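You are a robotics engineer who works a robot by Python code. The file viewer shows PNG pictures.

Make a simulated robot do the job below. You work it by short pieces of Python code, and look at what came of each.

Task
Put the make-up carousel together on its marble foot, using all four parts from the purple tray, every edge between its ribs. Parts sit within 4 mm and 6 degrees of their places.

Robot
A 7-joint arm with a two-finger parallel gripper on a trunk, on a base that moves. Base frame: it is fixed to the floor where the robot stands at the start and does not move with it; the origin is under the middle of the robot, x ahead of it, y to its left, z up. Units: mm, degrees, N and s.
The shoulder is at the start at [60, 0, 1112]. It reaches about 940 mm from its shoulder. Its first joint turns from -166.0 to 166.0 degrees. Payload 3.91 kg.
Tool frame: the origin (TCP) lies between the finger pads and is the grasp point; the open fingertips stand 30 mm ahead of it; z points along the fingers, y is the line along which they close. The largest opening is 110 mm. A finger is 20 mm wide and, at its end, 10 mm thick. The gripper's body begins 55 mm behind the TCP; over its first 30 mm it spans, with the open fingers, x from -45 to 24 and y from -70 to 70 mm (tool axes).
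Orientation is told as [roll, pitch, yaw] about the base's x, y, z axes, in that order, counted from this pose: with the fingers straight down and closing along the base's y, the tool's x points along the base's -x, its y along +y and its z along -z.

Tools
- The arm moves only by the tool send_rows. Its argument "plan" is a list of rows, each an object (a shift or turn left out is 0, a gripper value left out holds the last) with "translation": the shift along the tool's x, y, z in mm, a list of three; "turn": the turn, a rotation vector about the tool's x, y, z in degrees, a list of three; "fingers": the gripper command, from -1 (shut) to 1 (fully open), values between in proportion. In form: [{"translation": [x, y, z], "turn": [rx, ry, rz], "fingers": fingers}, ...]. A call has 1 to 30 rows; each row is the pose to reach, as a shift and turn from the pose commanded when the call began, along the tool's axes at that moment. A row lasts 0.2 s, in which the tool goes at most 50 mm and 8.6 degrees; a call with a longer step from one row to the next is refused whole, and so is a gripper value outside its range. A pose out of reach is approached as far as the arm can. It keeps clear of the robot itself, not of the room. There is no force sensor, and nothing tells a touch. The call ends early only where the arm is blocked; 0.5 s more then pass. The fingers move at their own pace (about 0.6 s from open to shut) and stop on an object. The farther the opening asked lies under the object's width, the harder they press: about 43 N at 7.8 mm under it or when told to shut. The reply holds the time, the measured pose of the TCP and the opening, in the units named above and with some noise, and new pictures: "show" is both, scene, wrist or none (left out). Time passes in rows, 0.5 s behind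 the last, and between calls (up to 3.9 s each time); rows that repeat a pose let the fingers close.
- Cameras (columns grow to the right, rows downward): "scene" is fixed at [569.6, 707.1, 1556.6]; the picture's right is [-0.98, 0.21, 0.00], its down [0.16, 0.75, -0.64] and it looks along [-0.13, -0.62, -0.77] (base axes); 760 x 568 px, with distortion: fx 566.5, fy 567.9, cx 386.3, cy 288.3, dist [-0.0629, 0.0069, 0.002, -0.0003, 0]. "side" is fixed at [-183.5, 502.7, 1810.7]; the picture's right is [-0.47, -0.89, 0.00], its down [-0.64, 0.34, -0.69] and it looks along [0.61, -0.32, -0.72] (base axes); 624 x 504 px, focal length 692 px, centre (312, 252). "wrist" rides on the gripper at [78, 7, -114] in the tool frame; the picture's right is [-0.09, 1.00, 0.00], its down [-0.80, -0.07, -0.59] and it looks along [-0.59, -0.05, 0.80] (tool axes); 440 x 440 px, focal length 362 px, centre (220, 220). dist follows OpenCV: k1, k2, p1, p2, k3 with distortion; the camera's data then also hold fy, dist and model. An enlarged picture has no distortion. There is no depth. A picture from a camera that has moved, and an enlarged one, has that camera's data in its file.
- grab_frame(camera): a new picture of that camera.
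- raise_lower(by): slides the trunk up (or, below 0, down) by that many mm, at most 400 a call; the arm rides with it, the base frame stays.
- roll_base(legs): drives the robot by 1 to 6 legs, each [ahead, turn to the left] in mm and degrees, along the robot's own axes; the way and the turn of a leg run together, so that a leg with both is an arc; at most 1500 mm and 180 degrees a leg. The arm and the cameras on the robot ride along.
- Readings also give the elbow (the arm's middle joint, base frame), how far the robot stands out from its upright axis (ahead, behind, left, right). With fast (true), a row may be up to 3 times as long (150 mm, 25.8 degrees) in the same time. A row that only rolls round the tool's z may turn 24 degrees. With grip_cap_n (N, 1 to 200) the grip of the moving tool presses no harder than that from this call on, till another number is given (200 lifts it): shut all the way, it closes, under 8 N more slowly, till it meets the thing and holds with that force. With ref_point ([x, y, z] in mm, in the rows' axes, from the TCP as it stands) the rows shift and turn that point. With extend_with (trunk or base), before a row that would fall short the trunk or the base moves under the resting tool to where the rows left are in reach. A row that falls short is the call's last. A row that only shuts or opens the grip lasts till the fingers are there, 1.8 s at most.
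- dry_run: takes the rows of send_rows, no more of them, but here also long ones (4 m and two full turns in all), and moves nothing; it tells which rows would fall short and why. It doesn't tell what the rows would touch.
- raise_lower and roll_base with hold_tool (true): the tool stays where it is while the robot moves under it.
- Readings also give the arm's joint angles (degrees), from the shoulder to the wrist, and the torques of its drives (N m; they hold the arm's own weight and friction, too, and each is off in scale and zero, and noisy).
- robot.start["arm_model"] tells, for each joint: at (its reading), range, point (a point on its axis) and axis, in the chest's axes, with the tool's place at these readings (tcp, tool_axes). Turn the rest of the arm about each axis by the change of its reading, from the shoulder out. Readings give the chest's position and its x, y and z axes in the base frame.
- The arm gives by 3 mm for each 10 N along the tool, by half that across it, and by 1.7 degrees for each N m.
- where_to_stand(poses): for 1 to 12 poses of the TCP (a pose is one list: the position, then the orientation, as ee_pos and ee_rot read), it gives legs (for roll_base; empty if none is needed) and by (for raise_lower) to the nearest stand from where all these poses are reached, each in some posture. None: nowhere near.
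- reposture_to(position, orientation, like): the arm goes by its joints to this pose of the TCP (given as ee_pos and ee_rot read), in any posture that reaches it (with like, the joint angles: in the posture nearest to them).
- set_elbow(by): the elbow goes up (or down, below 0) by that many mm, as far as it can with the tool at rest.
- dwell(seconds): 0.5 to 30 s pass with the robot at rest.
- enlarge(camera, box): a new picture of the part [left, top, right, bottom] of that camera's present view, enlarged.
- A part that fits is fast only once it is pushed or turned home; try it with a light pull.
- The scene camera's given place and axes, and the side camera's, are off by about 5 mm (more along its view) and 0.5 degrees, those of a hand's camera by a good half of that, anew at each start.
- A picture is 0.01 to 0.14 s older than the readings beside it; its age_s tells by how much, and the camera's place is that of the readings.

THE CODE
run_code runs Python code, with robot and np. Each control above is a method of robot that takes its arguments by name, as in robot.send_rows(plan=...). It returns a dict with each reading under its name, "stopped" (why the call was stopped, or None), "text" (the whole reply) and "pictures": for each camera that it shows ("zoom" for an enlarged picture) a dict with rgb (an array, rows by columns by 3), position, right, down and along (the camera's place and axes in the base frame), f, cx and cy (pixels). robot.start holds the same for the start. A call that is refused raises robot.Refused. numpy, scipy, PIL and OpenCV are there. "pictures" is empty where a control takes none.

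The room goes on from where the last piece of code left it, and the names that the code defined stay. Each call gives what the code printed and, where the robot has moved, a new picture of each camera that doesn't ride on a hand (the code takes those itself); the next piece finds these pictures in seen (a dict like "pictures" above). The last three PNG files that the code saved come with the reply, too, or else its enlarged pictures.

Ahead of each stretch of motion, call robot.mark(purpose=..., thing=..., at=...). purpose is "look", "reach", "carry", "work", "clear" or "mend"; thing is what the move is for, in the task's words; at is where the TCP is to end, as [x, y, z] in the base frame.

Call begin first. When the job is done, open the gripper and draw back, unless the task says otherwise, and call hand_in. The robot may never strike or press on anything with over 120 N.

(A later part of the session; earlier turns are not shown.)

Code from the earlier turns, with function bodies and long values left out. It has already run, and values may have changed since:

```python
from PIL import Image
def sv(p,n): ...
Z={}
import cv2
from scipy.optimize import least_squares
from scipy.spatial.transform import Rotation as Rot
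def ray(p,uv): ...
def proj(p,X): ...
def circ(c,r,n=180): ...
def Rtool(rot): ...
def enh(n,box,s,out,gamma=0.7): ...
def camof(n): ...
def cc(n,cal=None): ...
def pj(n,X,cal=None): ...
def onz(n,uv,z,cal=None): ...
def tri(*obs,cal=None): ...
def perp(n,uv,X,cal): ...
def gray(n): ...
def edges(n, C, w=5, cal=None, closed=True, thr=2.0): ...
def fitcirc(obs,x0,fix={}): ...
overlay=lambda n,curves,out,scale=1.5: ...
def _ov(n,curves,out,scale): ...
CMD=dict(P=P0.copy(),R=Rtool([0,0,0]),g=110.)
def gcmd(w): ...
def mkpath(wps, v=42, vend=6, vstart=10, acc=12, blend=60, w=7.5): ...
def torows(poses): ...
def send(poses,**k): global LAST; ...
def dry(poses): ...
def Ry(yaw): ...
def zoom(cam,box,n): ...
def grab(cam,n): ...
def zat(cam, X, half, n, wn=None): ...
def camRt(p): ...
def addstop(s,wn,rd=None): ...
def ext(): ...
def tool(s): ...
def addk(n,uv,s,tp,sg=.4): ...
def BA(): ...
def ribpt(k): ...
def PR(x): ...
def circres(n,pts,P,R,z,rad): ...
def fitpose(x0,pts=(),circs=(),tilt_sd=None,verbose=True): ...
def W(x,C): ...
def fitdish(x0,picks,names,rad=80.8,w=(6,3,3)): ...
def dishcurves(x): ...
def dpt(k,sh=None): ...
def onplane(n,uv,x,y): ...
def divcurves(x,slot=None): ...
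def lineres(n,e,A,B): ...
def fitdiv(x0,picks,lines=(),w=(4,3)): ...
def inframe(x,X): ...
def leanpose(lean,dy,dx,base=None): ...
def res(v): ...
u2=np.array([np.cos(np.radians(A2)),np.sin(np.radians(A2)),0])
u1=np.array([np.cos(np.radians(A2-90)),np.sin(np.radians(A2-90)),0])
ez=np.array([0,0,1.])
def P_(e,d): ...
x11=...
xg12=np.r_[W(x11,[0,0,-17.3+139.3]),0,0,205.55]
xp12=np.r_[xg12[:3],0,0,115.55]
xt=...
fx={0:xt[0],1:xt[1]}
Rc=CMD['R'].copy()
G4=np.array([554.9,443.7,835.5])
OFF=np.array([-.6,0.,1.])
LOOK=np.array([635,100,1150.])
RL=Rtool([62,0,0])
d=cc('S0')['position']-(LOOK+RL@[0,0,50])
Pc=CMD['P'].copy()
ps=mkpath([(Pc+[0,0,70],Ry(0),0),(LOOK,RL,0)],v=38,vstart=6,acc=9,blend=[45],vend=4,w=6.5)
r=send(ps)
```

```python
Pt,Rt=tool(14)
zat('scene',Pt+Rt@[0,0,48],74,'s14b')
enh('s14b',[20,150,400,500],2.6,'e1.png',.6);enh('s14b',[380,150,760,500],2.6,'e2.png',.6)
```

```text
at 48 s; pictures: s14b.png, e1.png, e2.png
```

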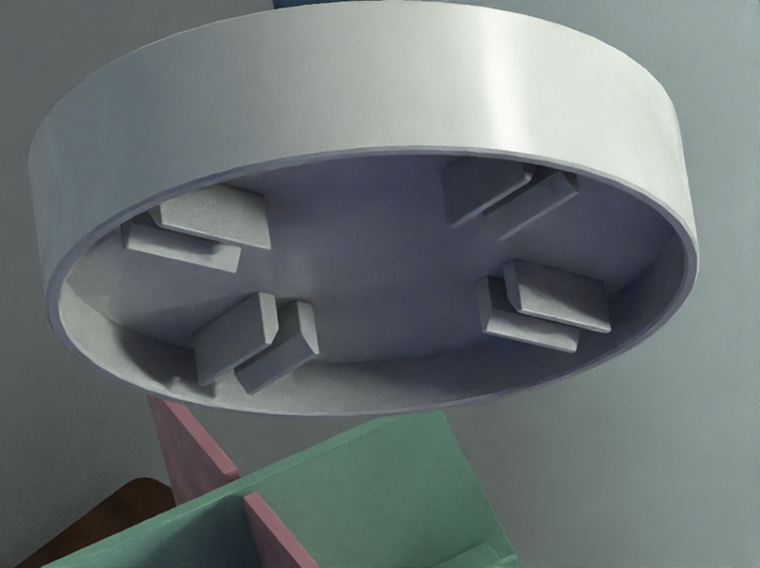

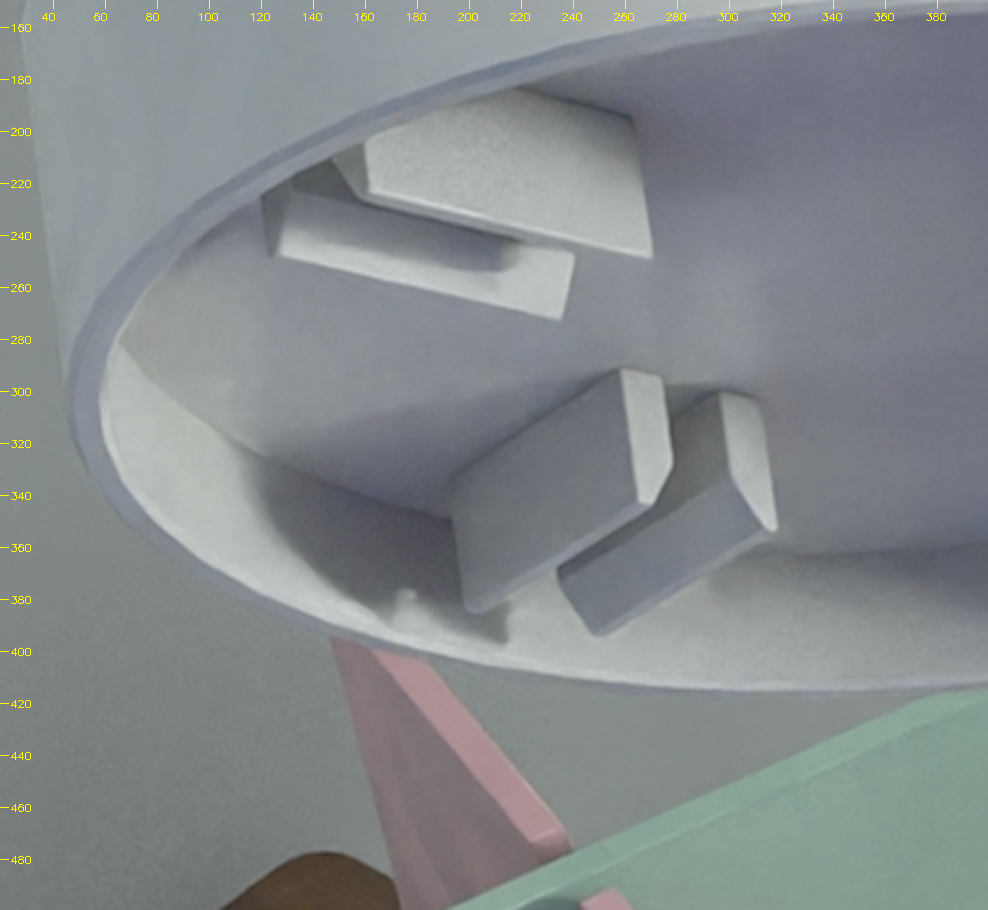

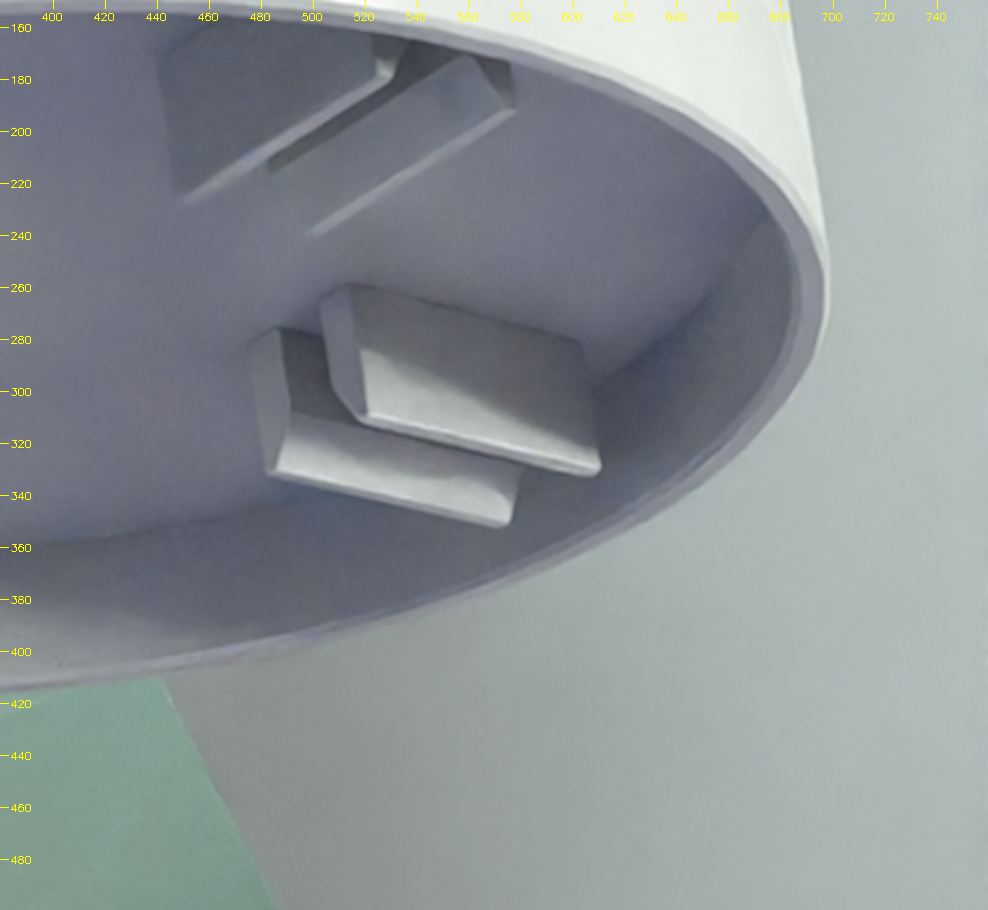

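```python
Rd0=Rt@np.diag([-1,1,-1.])
x14=np.r_[Pt+Rt@[0,0,22],Rot.from_matrix(Rd0).as_euler('xyz',degrees=True)]
rp={'L1o':(161,225),'L1i':(270,248),'L2o':(126,248),'L2i':(235,272),'D1i':(267,344),'D1o':(201,385),'D2i':(317,353),'D2o':(249,394),'R1i':(520,310),'R1o':(609,331),'R2i':(484,331),'R2o':(574,351),'U1i':(450,227),'U1o':(528,178),'U2i':(498,240),'U2o':(577,192)}
bot=np.array([(46,300),(100,230),(200,180),(300,154),(420,146),(540,158),(640,192),(698,258),(660,330),(560,378),(450,407),(330,416),(200,403),(100,370)],float)
top=np.array([(40,125),(100,65),(200,20),(300,3),(500,8),(600,42),(660,85)],float)
Dl=lambda v:(x14[:3]+v[:3],Rd0@Rot.from_rotvec(np.radians([v[3],v[4],0])).as_matrix())
def lin_side(P,R):
    # side camera: silhouette corners of the two circles
    o=[]
    for z,uv in((0,(209,68)),(0,(471,398)),(-30.4,(134,131)),(-30.4,(398,459))):
        q=pj('d14',P+circ([0,0,z],63.2,720)@R.T);dd=np.array([264,329.]);dd/=np.linalg.norm(dd);s_=q@dd
        j=s_.argmin() if uv[1]<200 else s_.argmax();o+=list((q[j]-uv)*.3/.7)
    return o
def res(v):
    P,R=Dl(v);return np.r_[circres('s14b',bot,P,R,-30.4,63.2)/.4,circres('s14b',top,P,R,0,63.2)/.5,lin_side(P,R)]
s=least_squares(res,np.zeros(5),loss='soft_l1');print(s.x,s.fun);P14,R14=Dl(s.x)
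def on14(uv,z):
    o,d=ray(cc('s14b'),uv);o=R14.T@(o-P14);d=R14.T@d;return o+d*(z-o[2])/d[2]
for k,uv in rp.items():
    q=on14(uv,-30.0);print(k,q,round(np.hypot(*q[:2]),1),round(np.degrees(np.arctan2(q[1],q[0])),1))
```

```text
[ 0.74 -3.15  0.65 -0.19 -0.63] [ 0.48 -2.69 -0.44  2.83  2.13  0.65 -0.61 -0.06  1.19 -2.17  0.72  0.04 -1.53 -0.08 -0.93 -1.06  0.6  -1.24 -1.26 -2.68 -1.05  1.38  0.16  0.75
  0.07 -0.03  0.51 -1.14  0.57]
L1o [ 34.02  41.31 -30.  ] 53.5 50.5
L1i [ 16.94  25.94 -30.  ] 31.0 56.9
L2o [ 42.23  33.38 -30.  ] 53.8 38.3
L2i [ 25.27  17.17 -30.  ] 30.6 34.2
D1i [ 25.98 -18.69 -30.  ] 32.0 -35.7
D1o [ 42.68 -35.37 -30.  ] 55.4 -39.6
D2i [ 17.26 -26.33 -30.  ] 31.5 -56.8
D2o [ 34.39 -43.25 -30.  ] 55.3 -51.5
R1i [-25.5  -17.31 -30.  ] 30.8 -145.8
R1o [-42.23 -33.74 -30.  ] 54.0 -141.4
R2i [-17.07 -25.68 -30.  ] 30.8 -123.6
R2o [-34.01 -42.04 -30.  ] 54.1 -129.0
U1i [-17.19  25.69 -30.  ] 30.9 123.8
U1o [-34.14  42.79 -30.  ] 54.7 128.6
U2i [-25.34  17.29 -30.  ] 30.7 145.7
U2o [-42.48  34.34 -30.  ] 54.6 141.0
at 48 s; pictures: none, as the robot has not moved
```

```python
zat('scene',[700,0,905],120,'s14c');zat('side',[700,0,905],105,'d14c');zoom('wrist',[55,0,255,200],'w14a')
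def fitlines(x0,lines,w=(5,3,3),prior=None):
    x=np.array(x0,float)
    for ww in w:
        E=[]
        for n,a,b,t0,t1 in lines:
            A,B=dpt(a),dpt(b);e=edges(n,W(x,np.linspace(A+(B-A)*t0,A+(B-A)*t1,25)),ww,thr=1.5)
            if len(e)>4:E.append((n,e,A,B))
        def res(v):
            o=list((v-x0)/[2,2,1,1,.5,2])
            for n,e,A,B in E:o+=list(lineres(n,e,W(v,A),W(v,B))/(.25*np.sqrt(len(e)/3)))
            return o
        x=least_squares(res,x,loss='soft_l1').x
    print('pose',x,[round(float(np.median(lineres(n,e,W(x,A),W(x,B)))),2) for n,e,A,B in E]);return x
xg14=fitlines(xg12,[('s13','tA+','tB+',.05,.4),('s13','tA+','tB+',.6,.95),('s13','tB-','kB-',.05,.4),('s13','tA+','kA+',.03,.25),('d14c','tA+','tB+',.15,.42),('d14c','tA+','tB+',.75,.95),('d14c','tB+','kB+',.55,.95),('d14c','tA-','kA-',.1,.4),('d14c','bA-','bB-',.56,.72)])
xp14=fitlines(xp12,[('s13','tA+','tB+',.05,.4),('s13','tA+','tB+',.6,.95),('s13','tA-','kA-',.05,.4),('s13','tB+','kB+',.05,.5),('s13','tB-','kB-',.05,.5),('d14c','tA-','tB-',.05,.4),('d14c','tA-','tB-',.6,.95),('d14c','tB-','kB-',.05,.5),('d14c','tA+','kA+',.03,.2)])
overlay('d14c',divcurves(xg14)+divcurves(xp14),'o1.png');overlay('s14c',divcurves(xg14)+divcurves(xp14),'o2.png');sv(Z['w14a'],'w14a.png')
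xw=fitpose(x14,[],[('w14',edges('w14',P14+circ([0,0,0],63.2)@R14.T,5),0,63.2)]);print('in tool',Rt.T@(xw[:3]-Pt),Rt.T@(P14-Pt))
```

```text
pose [699.91   0.33 959.64   0.03  -0.68 204.09] [-0.27, 0.09, -0.09, 0.23, -0.09, 0.33, -0.69, 0.23, 0.16]
pose [700.69  -1.51 958.13   0.12   0.04 115.42] [0.01, -0.09, -0.09, -0.0, 0.09, -0.0, -0.0, -0.01, 0.08]
pose [ 634.64  117.74 1138.     60.67   -4.29    0.64] rms 1.24 max 4.0 103
in tool [ 0.05  0.05 20.2 ] [-0.73 -0.92 18.91]
at 48 s; pictures: o1.png, o2.png, w14a.png
```

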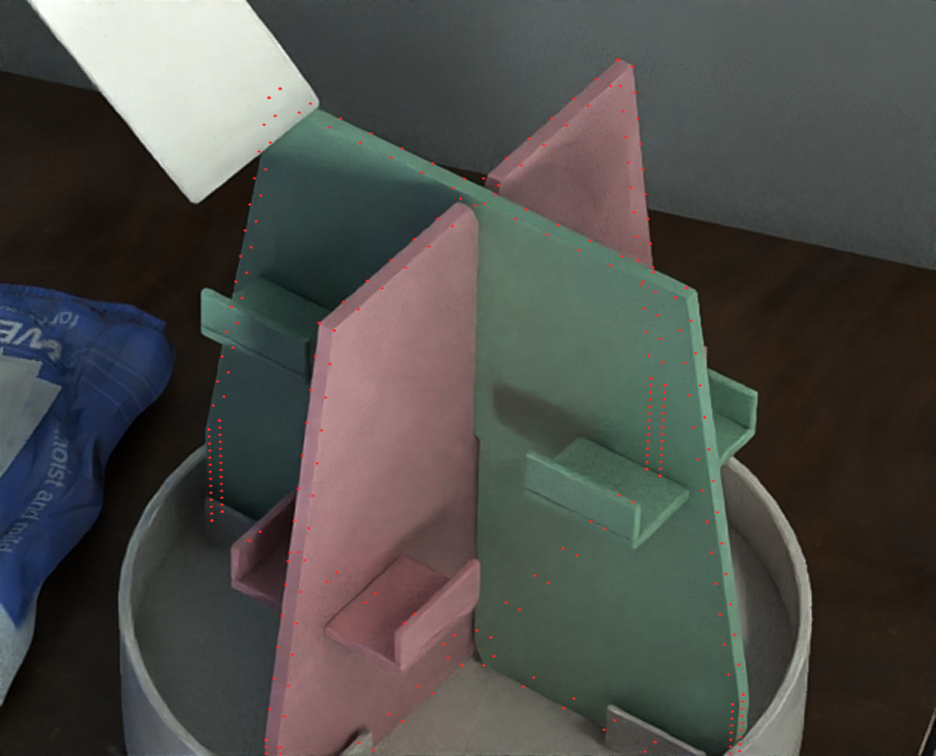

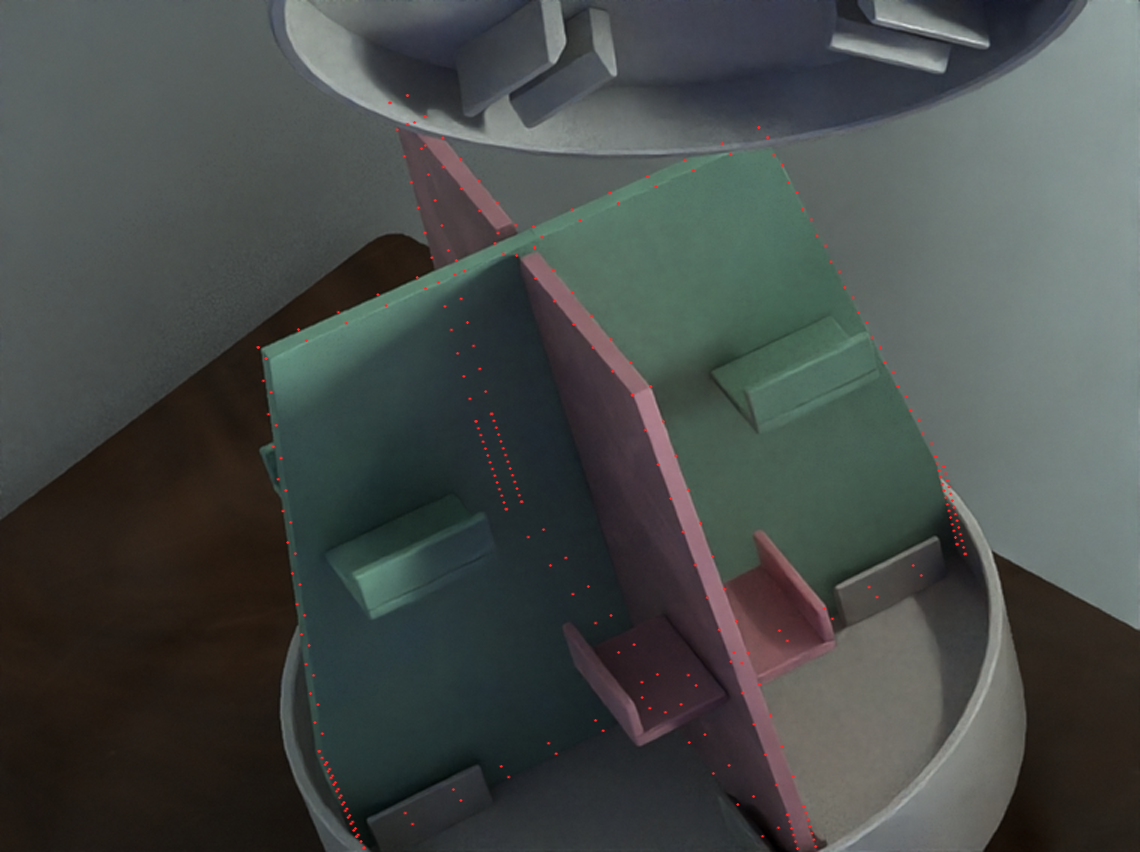

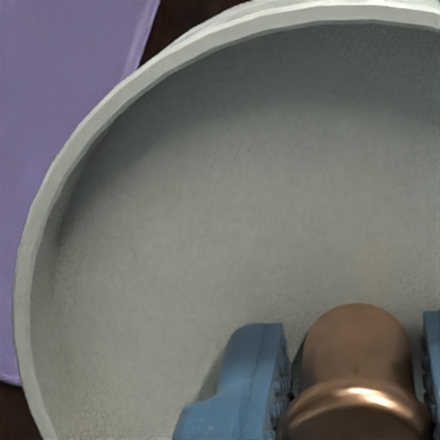

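```python
print(tri(('s13',(474.7,73)),('d14c',(462.3,195.3))))
gA=onz('s13',(193.7,199),958.2);gB=onz('s13',(474.7,73),958.2);print(gA,gB,(gA+gB)/2,np.degrees(np.arctan2(*(gB-gA)[1::-1])))
gc=(gA+gB)/2;pc=xp14[:3]
XC=np.array([700.56,-.18,958.2]);XC=XC+u1*((gc-XC)@u1)+u2*((pc-XC)@u2);print(XC)
OFF=np.array([-.3,-.4,.5]);H4=np.array([XC[0],XC[1],1018.]);Y4=25.5-44.6
robot.mark(purpose='carry',thing='top dish onto the dividers',at=[XC[0].round(1),XC[1].round(1),997.])
ps=mkpath([(H4-OFF+[-4,6,48],Rtool([4,0,Y4+1]),0),(H4-OFF,Ry(Y4),0)],v=30,vstart=8,acc=9,blend=[26],vend=1.5,w=7)
dry(ps)
print(min((p+R@np.array([63.2*np.cos(a),63.2*np.sin(a),52]))[2] for p,R,g in ps for a in np.linspace(0,6.28,36)))
r=send(ps)
grab('wrist','w15');addstop(15,'w15');print(tool(15)[0])
zat('scene',[700,0,965],115,'s15');zat('side',[700,0,965],100,'d15')
```

```text
(array([649.33, -25.93, 958.04]), [0.3, 0.3])
[750.35  22.89 958.2 ] [649.18 -25.36 958.2 ] [699.76  -1.24 958.2 ] -154.50274653225668
[700.42  -0.92 958.2 ]
every row is in reach
965.5
14 rows; stopped None t 51.0 pos [701.5, -1.8, 1020.2] rot [0.0, -0.1, -19.1] grip 25.7 err [ 0.78 -1.28  2.7 ]
 q [-0.2, 47.8, -0.4, 67.3, 0.3, 64.6, 18.9] tq [0.56, -23.5, -1.23, -7.5, -0.01, -0.15, 0.15] elbow [368.0, 2.5, 1340.9] chest [-1.0, -1.2, 1111.0]
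[ 700.11   -1.03 1019.57]
at 51 s; pictures: scene, side, w15.png, s15.png, d15.png
```

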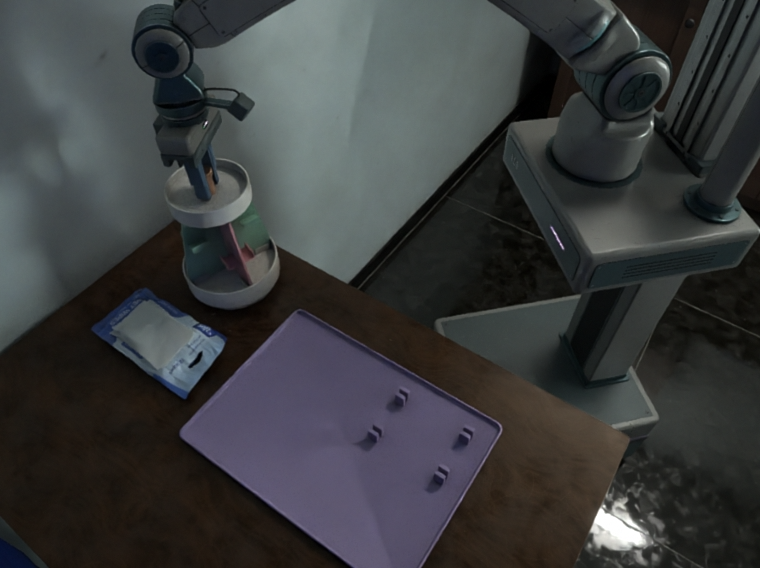

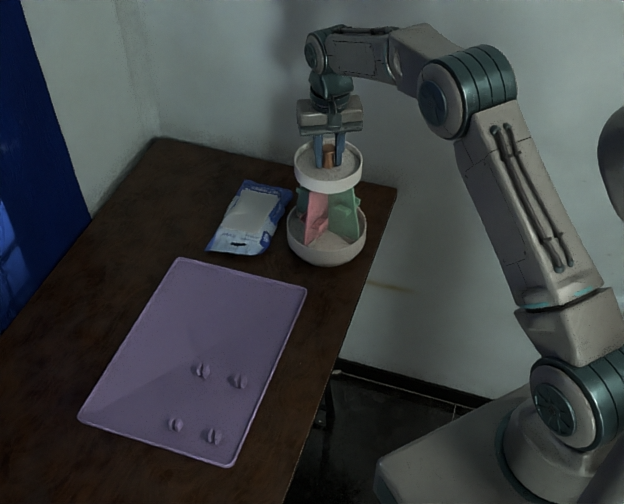

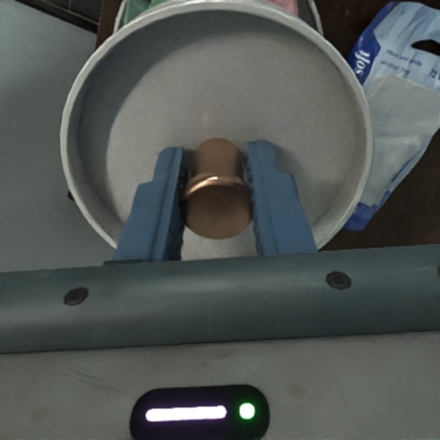

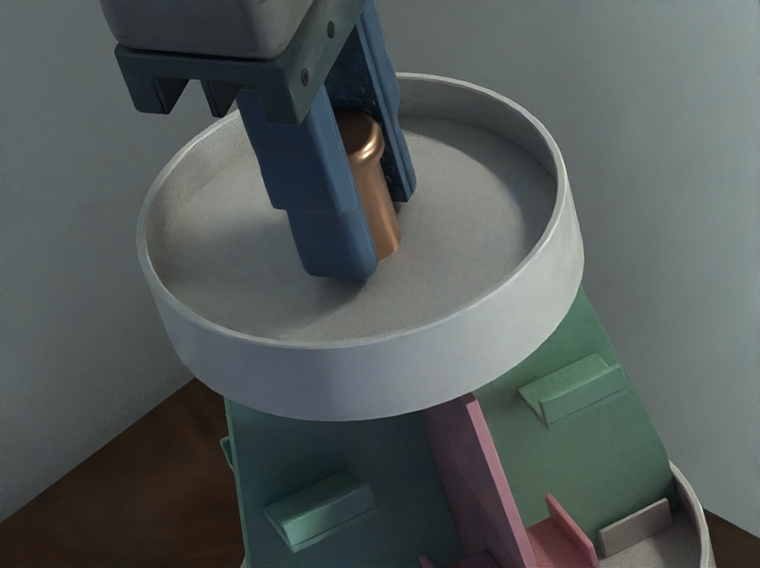

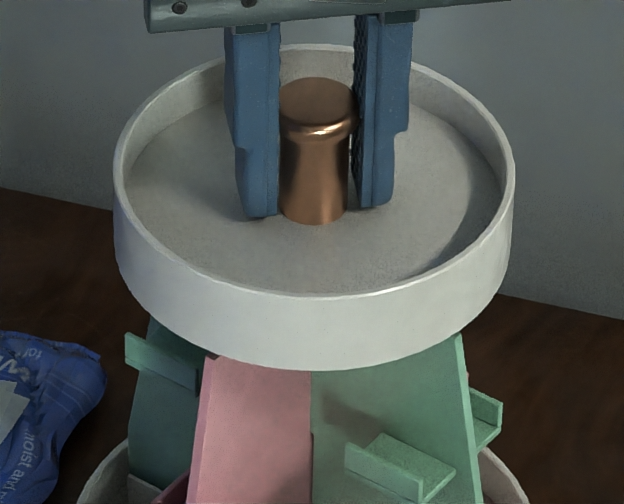

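```python
def fittop(x0,names,w=(8,4,3,3)):
    x=np.array(x0,float)
    for ww in w:
        C=[]
        for n in names:
            C.append((n,edges(n,W(x,circ([0,0,0],63.2)),ww),0,63.2))
            c=cc(n)['position']-x[:3];a0=np.arctan2(c[1],c[0]);a=a0+np.linspace(-1.3,1.3,60)
            C.append((n,edges(n,W(x,np.stack([63.2*np.cos(a),63.2*np.sin(a),0*a-HT],1)),ww),-HT,63.2))
        def res(v):
            P,R=PR(np.r_[v,0]);return np.concatenate([circres(n,e,P,R,z,rad)/(.3*np.sqrt(max(1,len(e)/10))) for n,e,z,rad in C if len(e)])
        s=least_squares(res,x[:5],loss='soft_l1',f_scale=.3);x=np.r_[s.x,0]
    P,R=PR(x);print('top pose',x,[round(float(np.median(circres(n,e,P,R,z,rad))),2) for n,e,z,rad in C if len(e)]);return x
HT=30.0
x15=fittop([700.4,-1,997.5,0,0,0],['s15','d15']);print('bottom centre',W(x15,[0,0,-HT]),XC)
overlay('s15',[W(x15,circ([0,0,0],63.2)),W(x15,circ([0,0,-HT],63.2))]+divcurves(xp14),'o1.png')
zoom('wrist',[55,0,255,200],'w15a')
zoom('wrist',[55,60,135,140],'w15b')
Image.fromarray(np.hstack([cv2.resize(Z[n]['rgb'],None,fx=1.6,fy=1.6,interpolation=cv2.INTER_CUBIC) for n in('w14a','w15a')])).save('o2.png')
```

```text
top pose [701.82  -1.23 998.58   0.1   -0.2    0.  ] [-0.0, 0.0, 0.01, 0.01]
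bottom centre [701.93  -1.18 968.58] [700.42  -0.92 958.2 ]
at 51 s; pictures: w15a.png, w15b.png, o2.png
```

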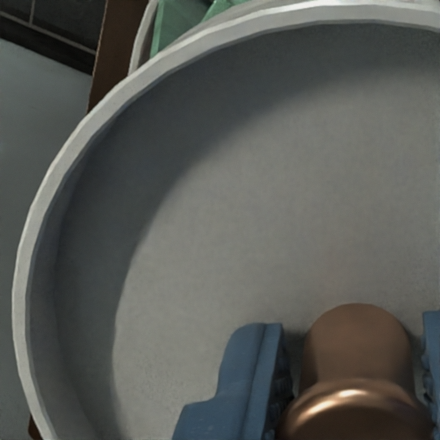

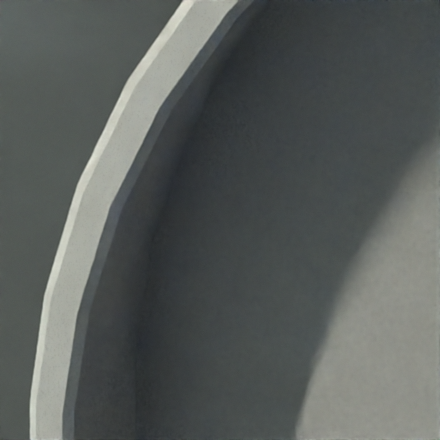

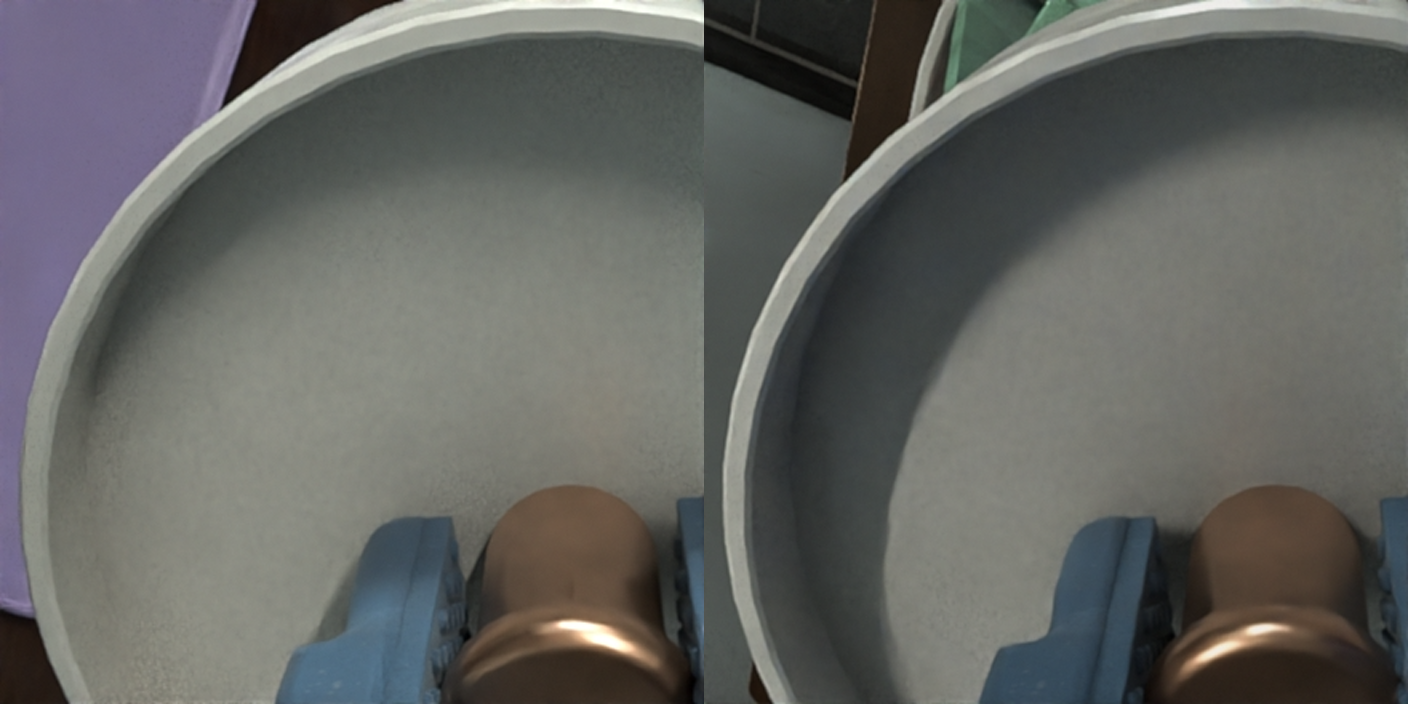

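```python
robot.mark(purpose='carry',thing='top dish onto the dividers',at=[700.4,-.9,997.])
Pc=CMD['P'].copy();b=Pc+[-1.2,.4,0]
ps=[(b-d*ez,CMD['R'],0.) for d in (2.5,6.5,10.5,14,17.5,21,23.6)]
r=send(ps)
grab('wrist','w16');addstop(16,'w16');print(tool(16)[0])
zat('scene',[700,0,900],150,'s16');zat('side',[700,0,900],135,'d16');zat('scene',[700,0,955],105,'s16b');zat('side',[700,0,955],100,'d16b')
x16=fittop([700.4,-1,976.5,0,0,0],['s16b','d16b'])
overlay('s16',divcurves(xg12)+divcurves(xp14)+dishcurves(x11)+[W(x16,circ([0,0,0],63.2))],'o1.png');overlay('d16',divcurves(xg12)+divcurves(xp14)+dishcurves(x11)+[W(x16,circ([0,0,0],63.2))],'o2.png')
```

```text
7 rows; stopped None t 52.6 pos [698.8, 0.6, 996.6] rot [-0.1, -0.2, -19.3] grip 25.7 err [-0.72  0.72  2.7 ]
 q [-0.3, 49.0, -0.5, 68.9, 0.3, 62.0, 19.1] tq [-0.24, -21.68, -1.41, -6.9, -0.15, -0.39, 0.17] elbow [371.5, -0.2, 1334.3] chest [-1.2, -1.1, 1111.0]
[698.31   0.   995.85]
top pose [699.72  -0.26 976.66   0.13  -0.17   0.  ] [-0.01, -0.0, 0.04, -0.0]
at 53 s; pictures: scene, side, d16b.png, o1.png, o2.png
```

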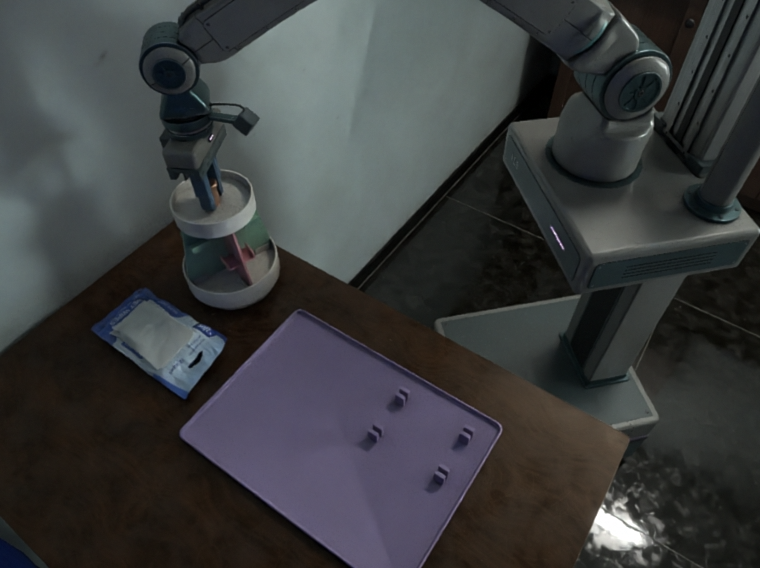

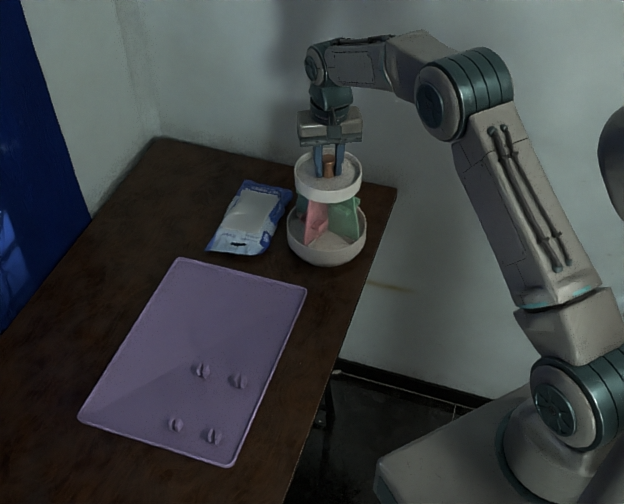

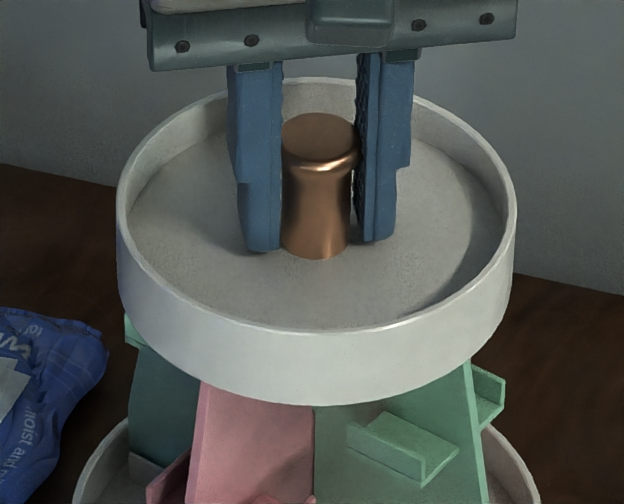

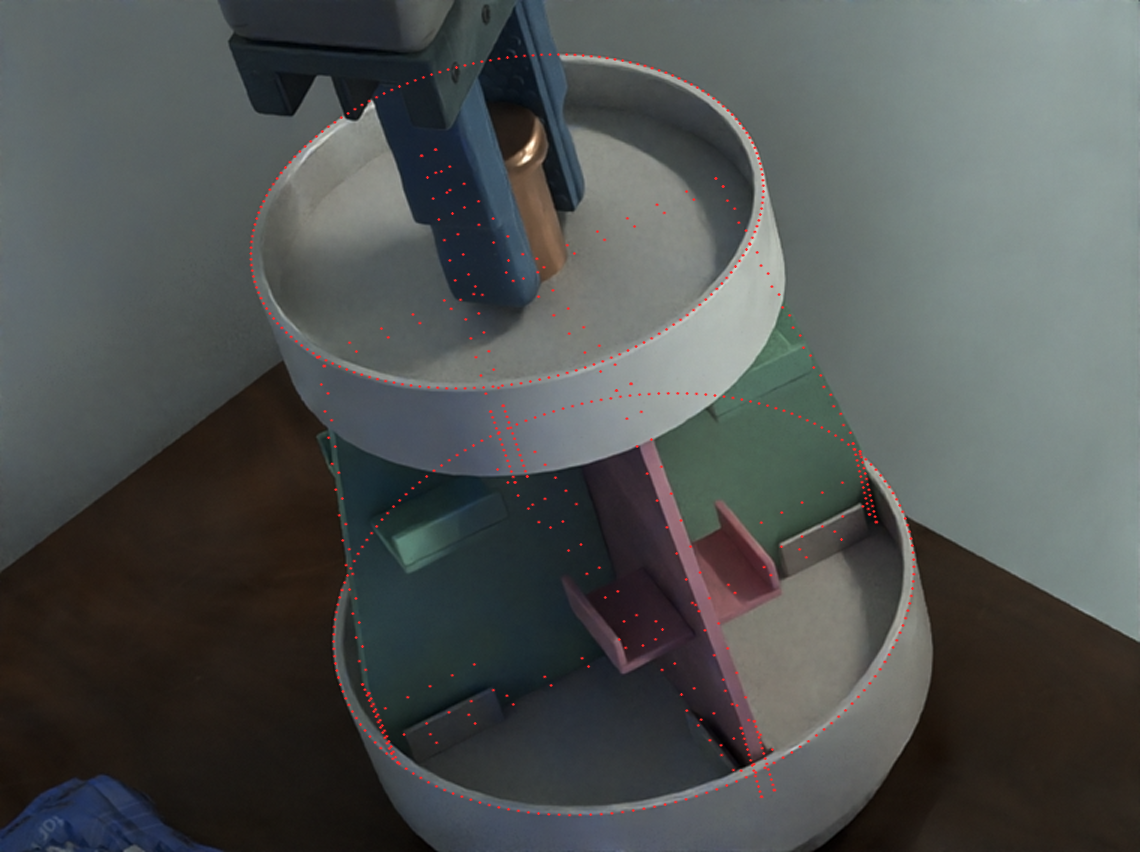

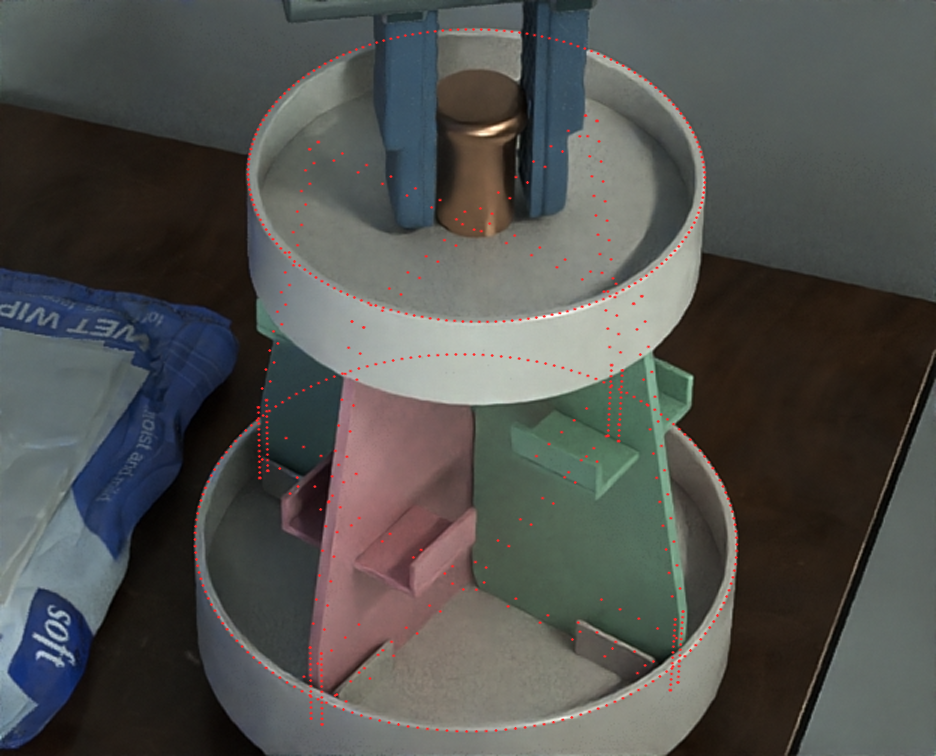

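```python
robot.mark(purpose='clear',thing='top dish',at=[610,10,1130])
Pc=CMD['P'].copy();Rc=CMD['R'].copy()
ps=[(Pc+[0,0,.8],Rc,52.)]
r=send(ps)
ps=mkpath([(Pc+[0,0,85],Rc,70),(np.array([610,10,1130.]),Rc,110)],v=36,vstart=8,blend=[35],vend=6)
r=send(ps)
zat('scene',[700,0,890],160,'s17');zat('side',[700,0,890],145,'d17');zat('scene',[700,0,955],105,'s17b');zat('side',[700,0,955],100,'d17b')
x17=fittop([700.,-.5,976.5,0,0,0],['s17b','d17b'])
zat('scene',[700,0,830],115,'s17c');zat('side',[700,0,830],105,'d17c')
xb17=fitpose(x11,[('s17c',pj('s17c',W(x11,ribpt('b2i')))[0],ribpt('b2i'))],[(n,edges(n,W(x11,circ([0,0,0],80.8)),3),0,80.8) for n in('s17c','d17c')])
grab('wrist','w17');sv(Z['s17'],'f1.png');sv(Z['d17'],'f2.png');sv(Z['w17'],'f3.png')
```

```text
1 rows; stopped None t 53.4 pos [700.1, 0.8, 997.0] rot [-0.1, -0.1, -19.3] grip 52.6 err [0.58 0.92 2.3 ]
 q [-0.3, 49.1, -0.5, 68.7, 0.3, 62.1, 19.0] tq [0.32, -23.18, -1.39, -6.87, -0.07, -0.29, 0.11] elbow [371.5, -0.2, 1334.3] chest [-1.1, -1.2, 1111.0]
8 rows; stopped None t 55.4 pos [608.0, 8.1, 1131.5] rot [0.0, -0.2, -19.3] grip 109.9 err [-2.  -1.9  1.5]
 q [-1.3, 27.4, -0.6, 84.4, 0.3, 68.1, 19.8] tq [0.27, -17.36, -1.25, -7.51, -0.08, -0.07, 0.12] elbow [269.8, 4.6, 1429.2] chest [-0.9, -1.2, 1111.0]
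top pose [700.35  -0.56 976.34   0.16   0.16   0.  ] [-0.08, -0.0, -0.0, -0.0]
pose [700.67  -0.28 836.1   -0.27  -0.13  25.58] rms 0.22 max 0.9 246
at 55 s; pictures: scene, side, f1.png, f2.png, f3.png
```

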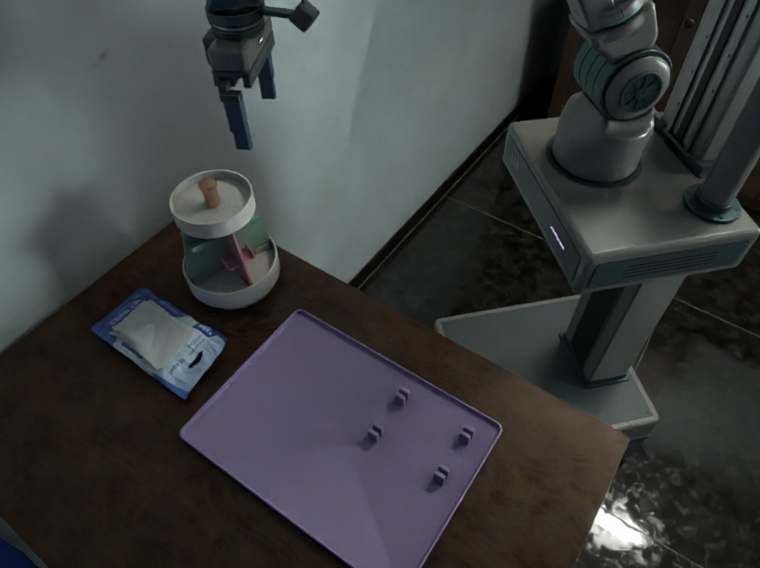

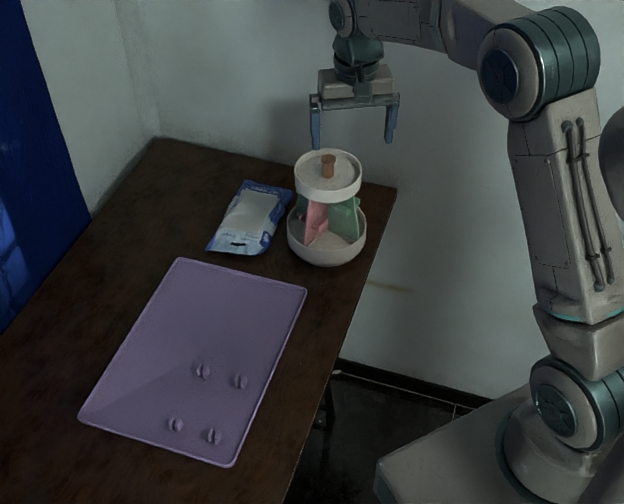

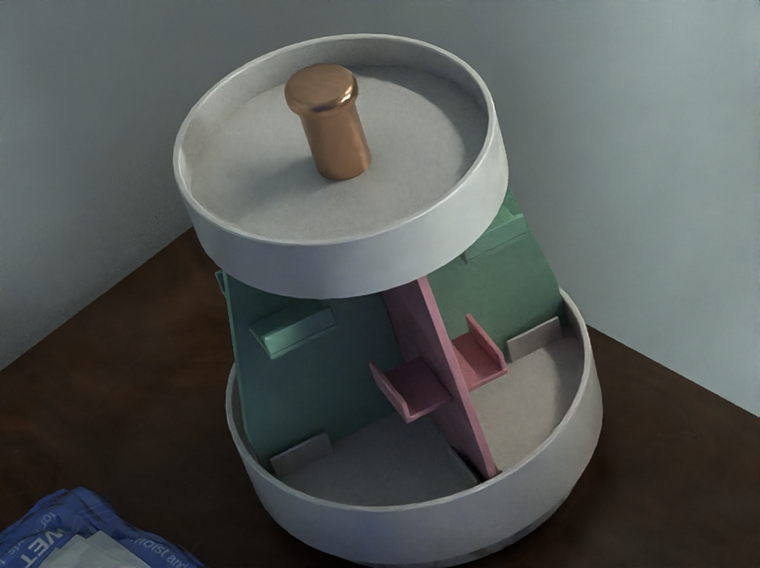

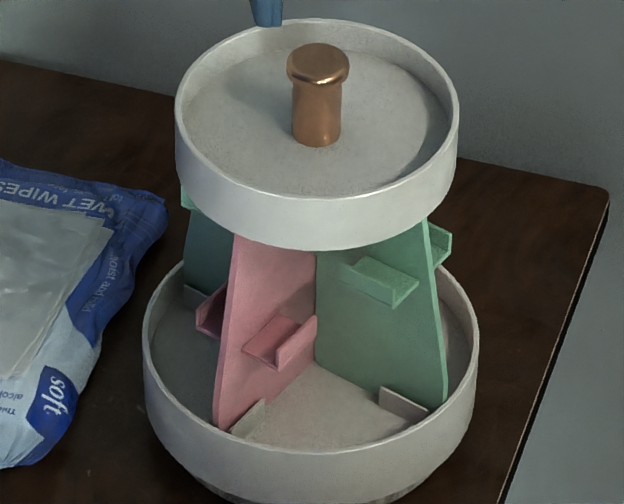

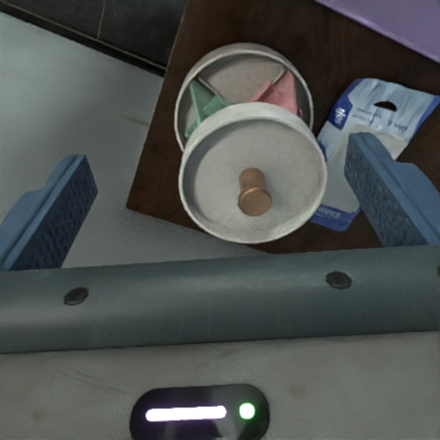

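Request:
hand_in()

```text
Handed in.
```

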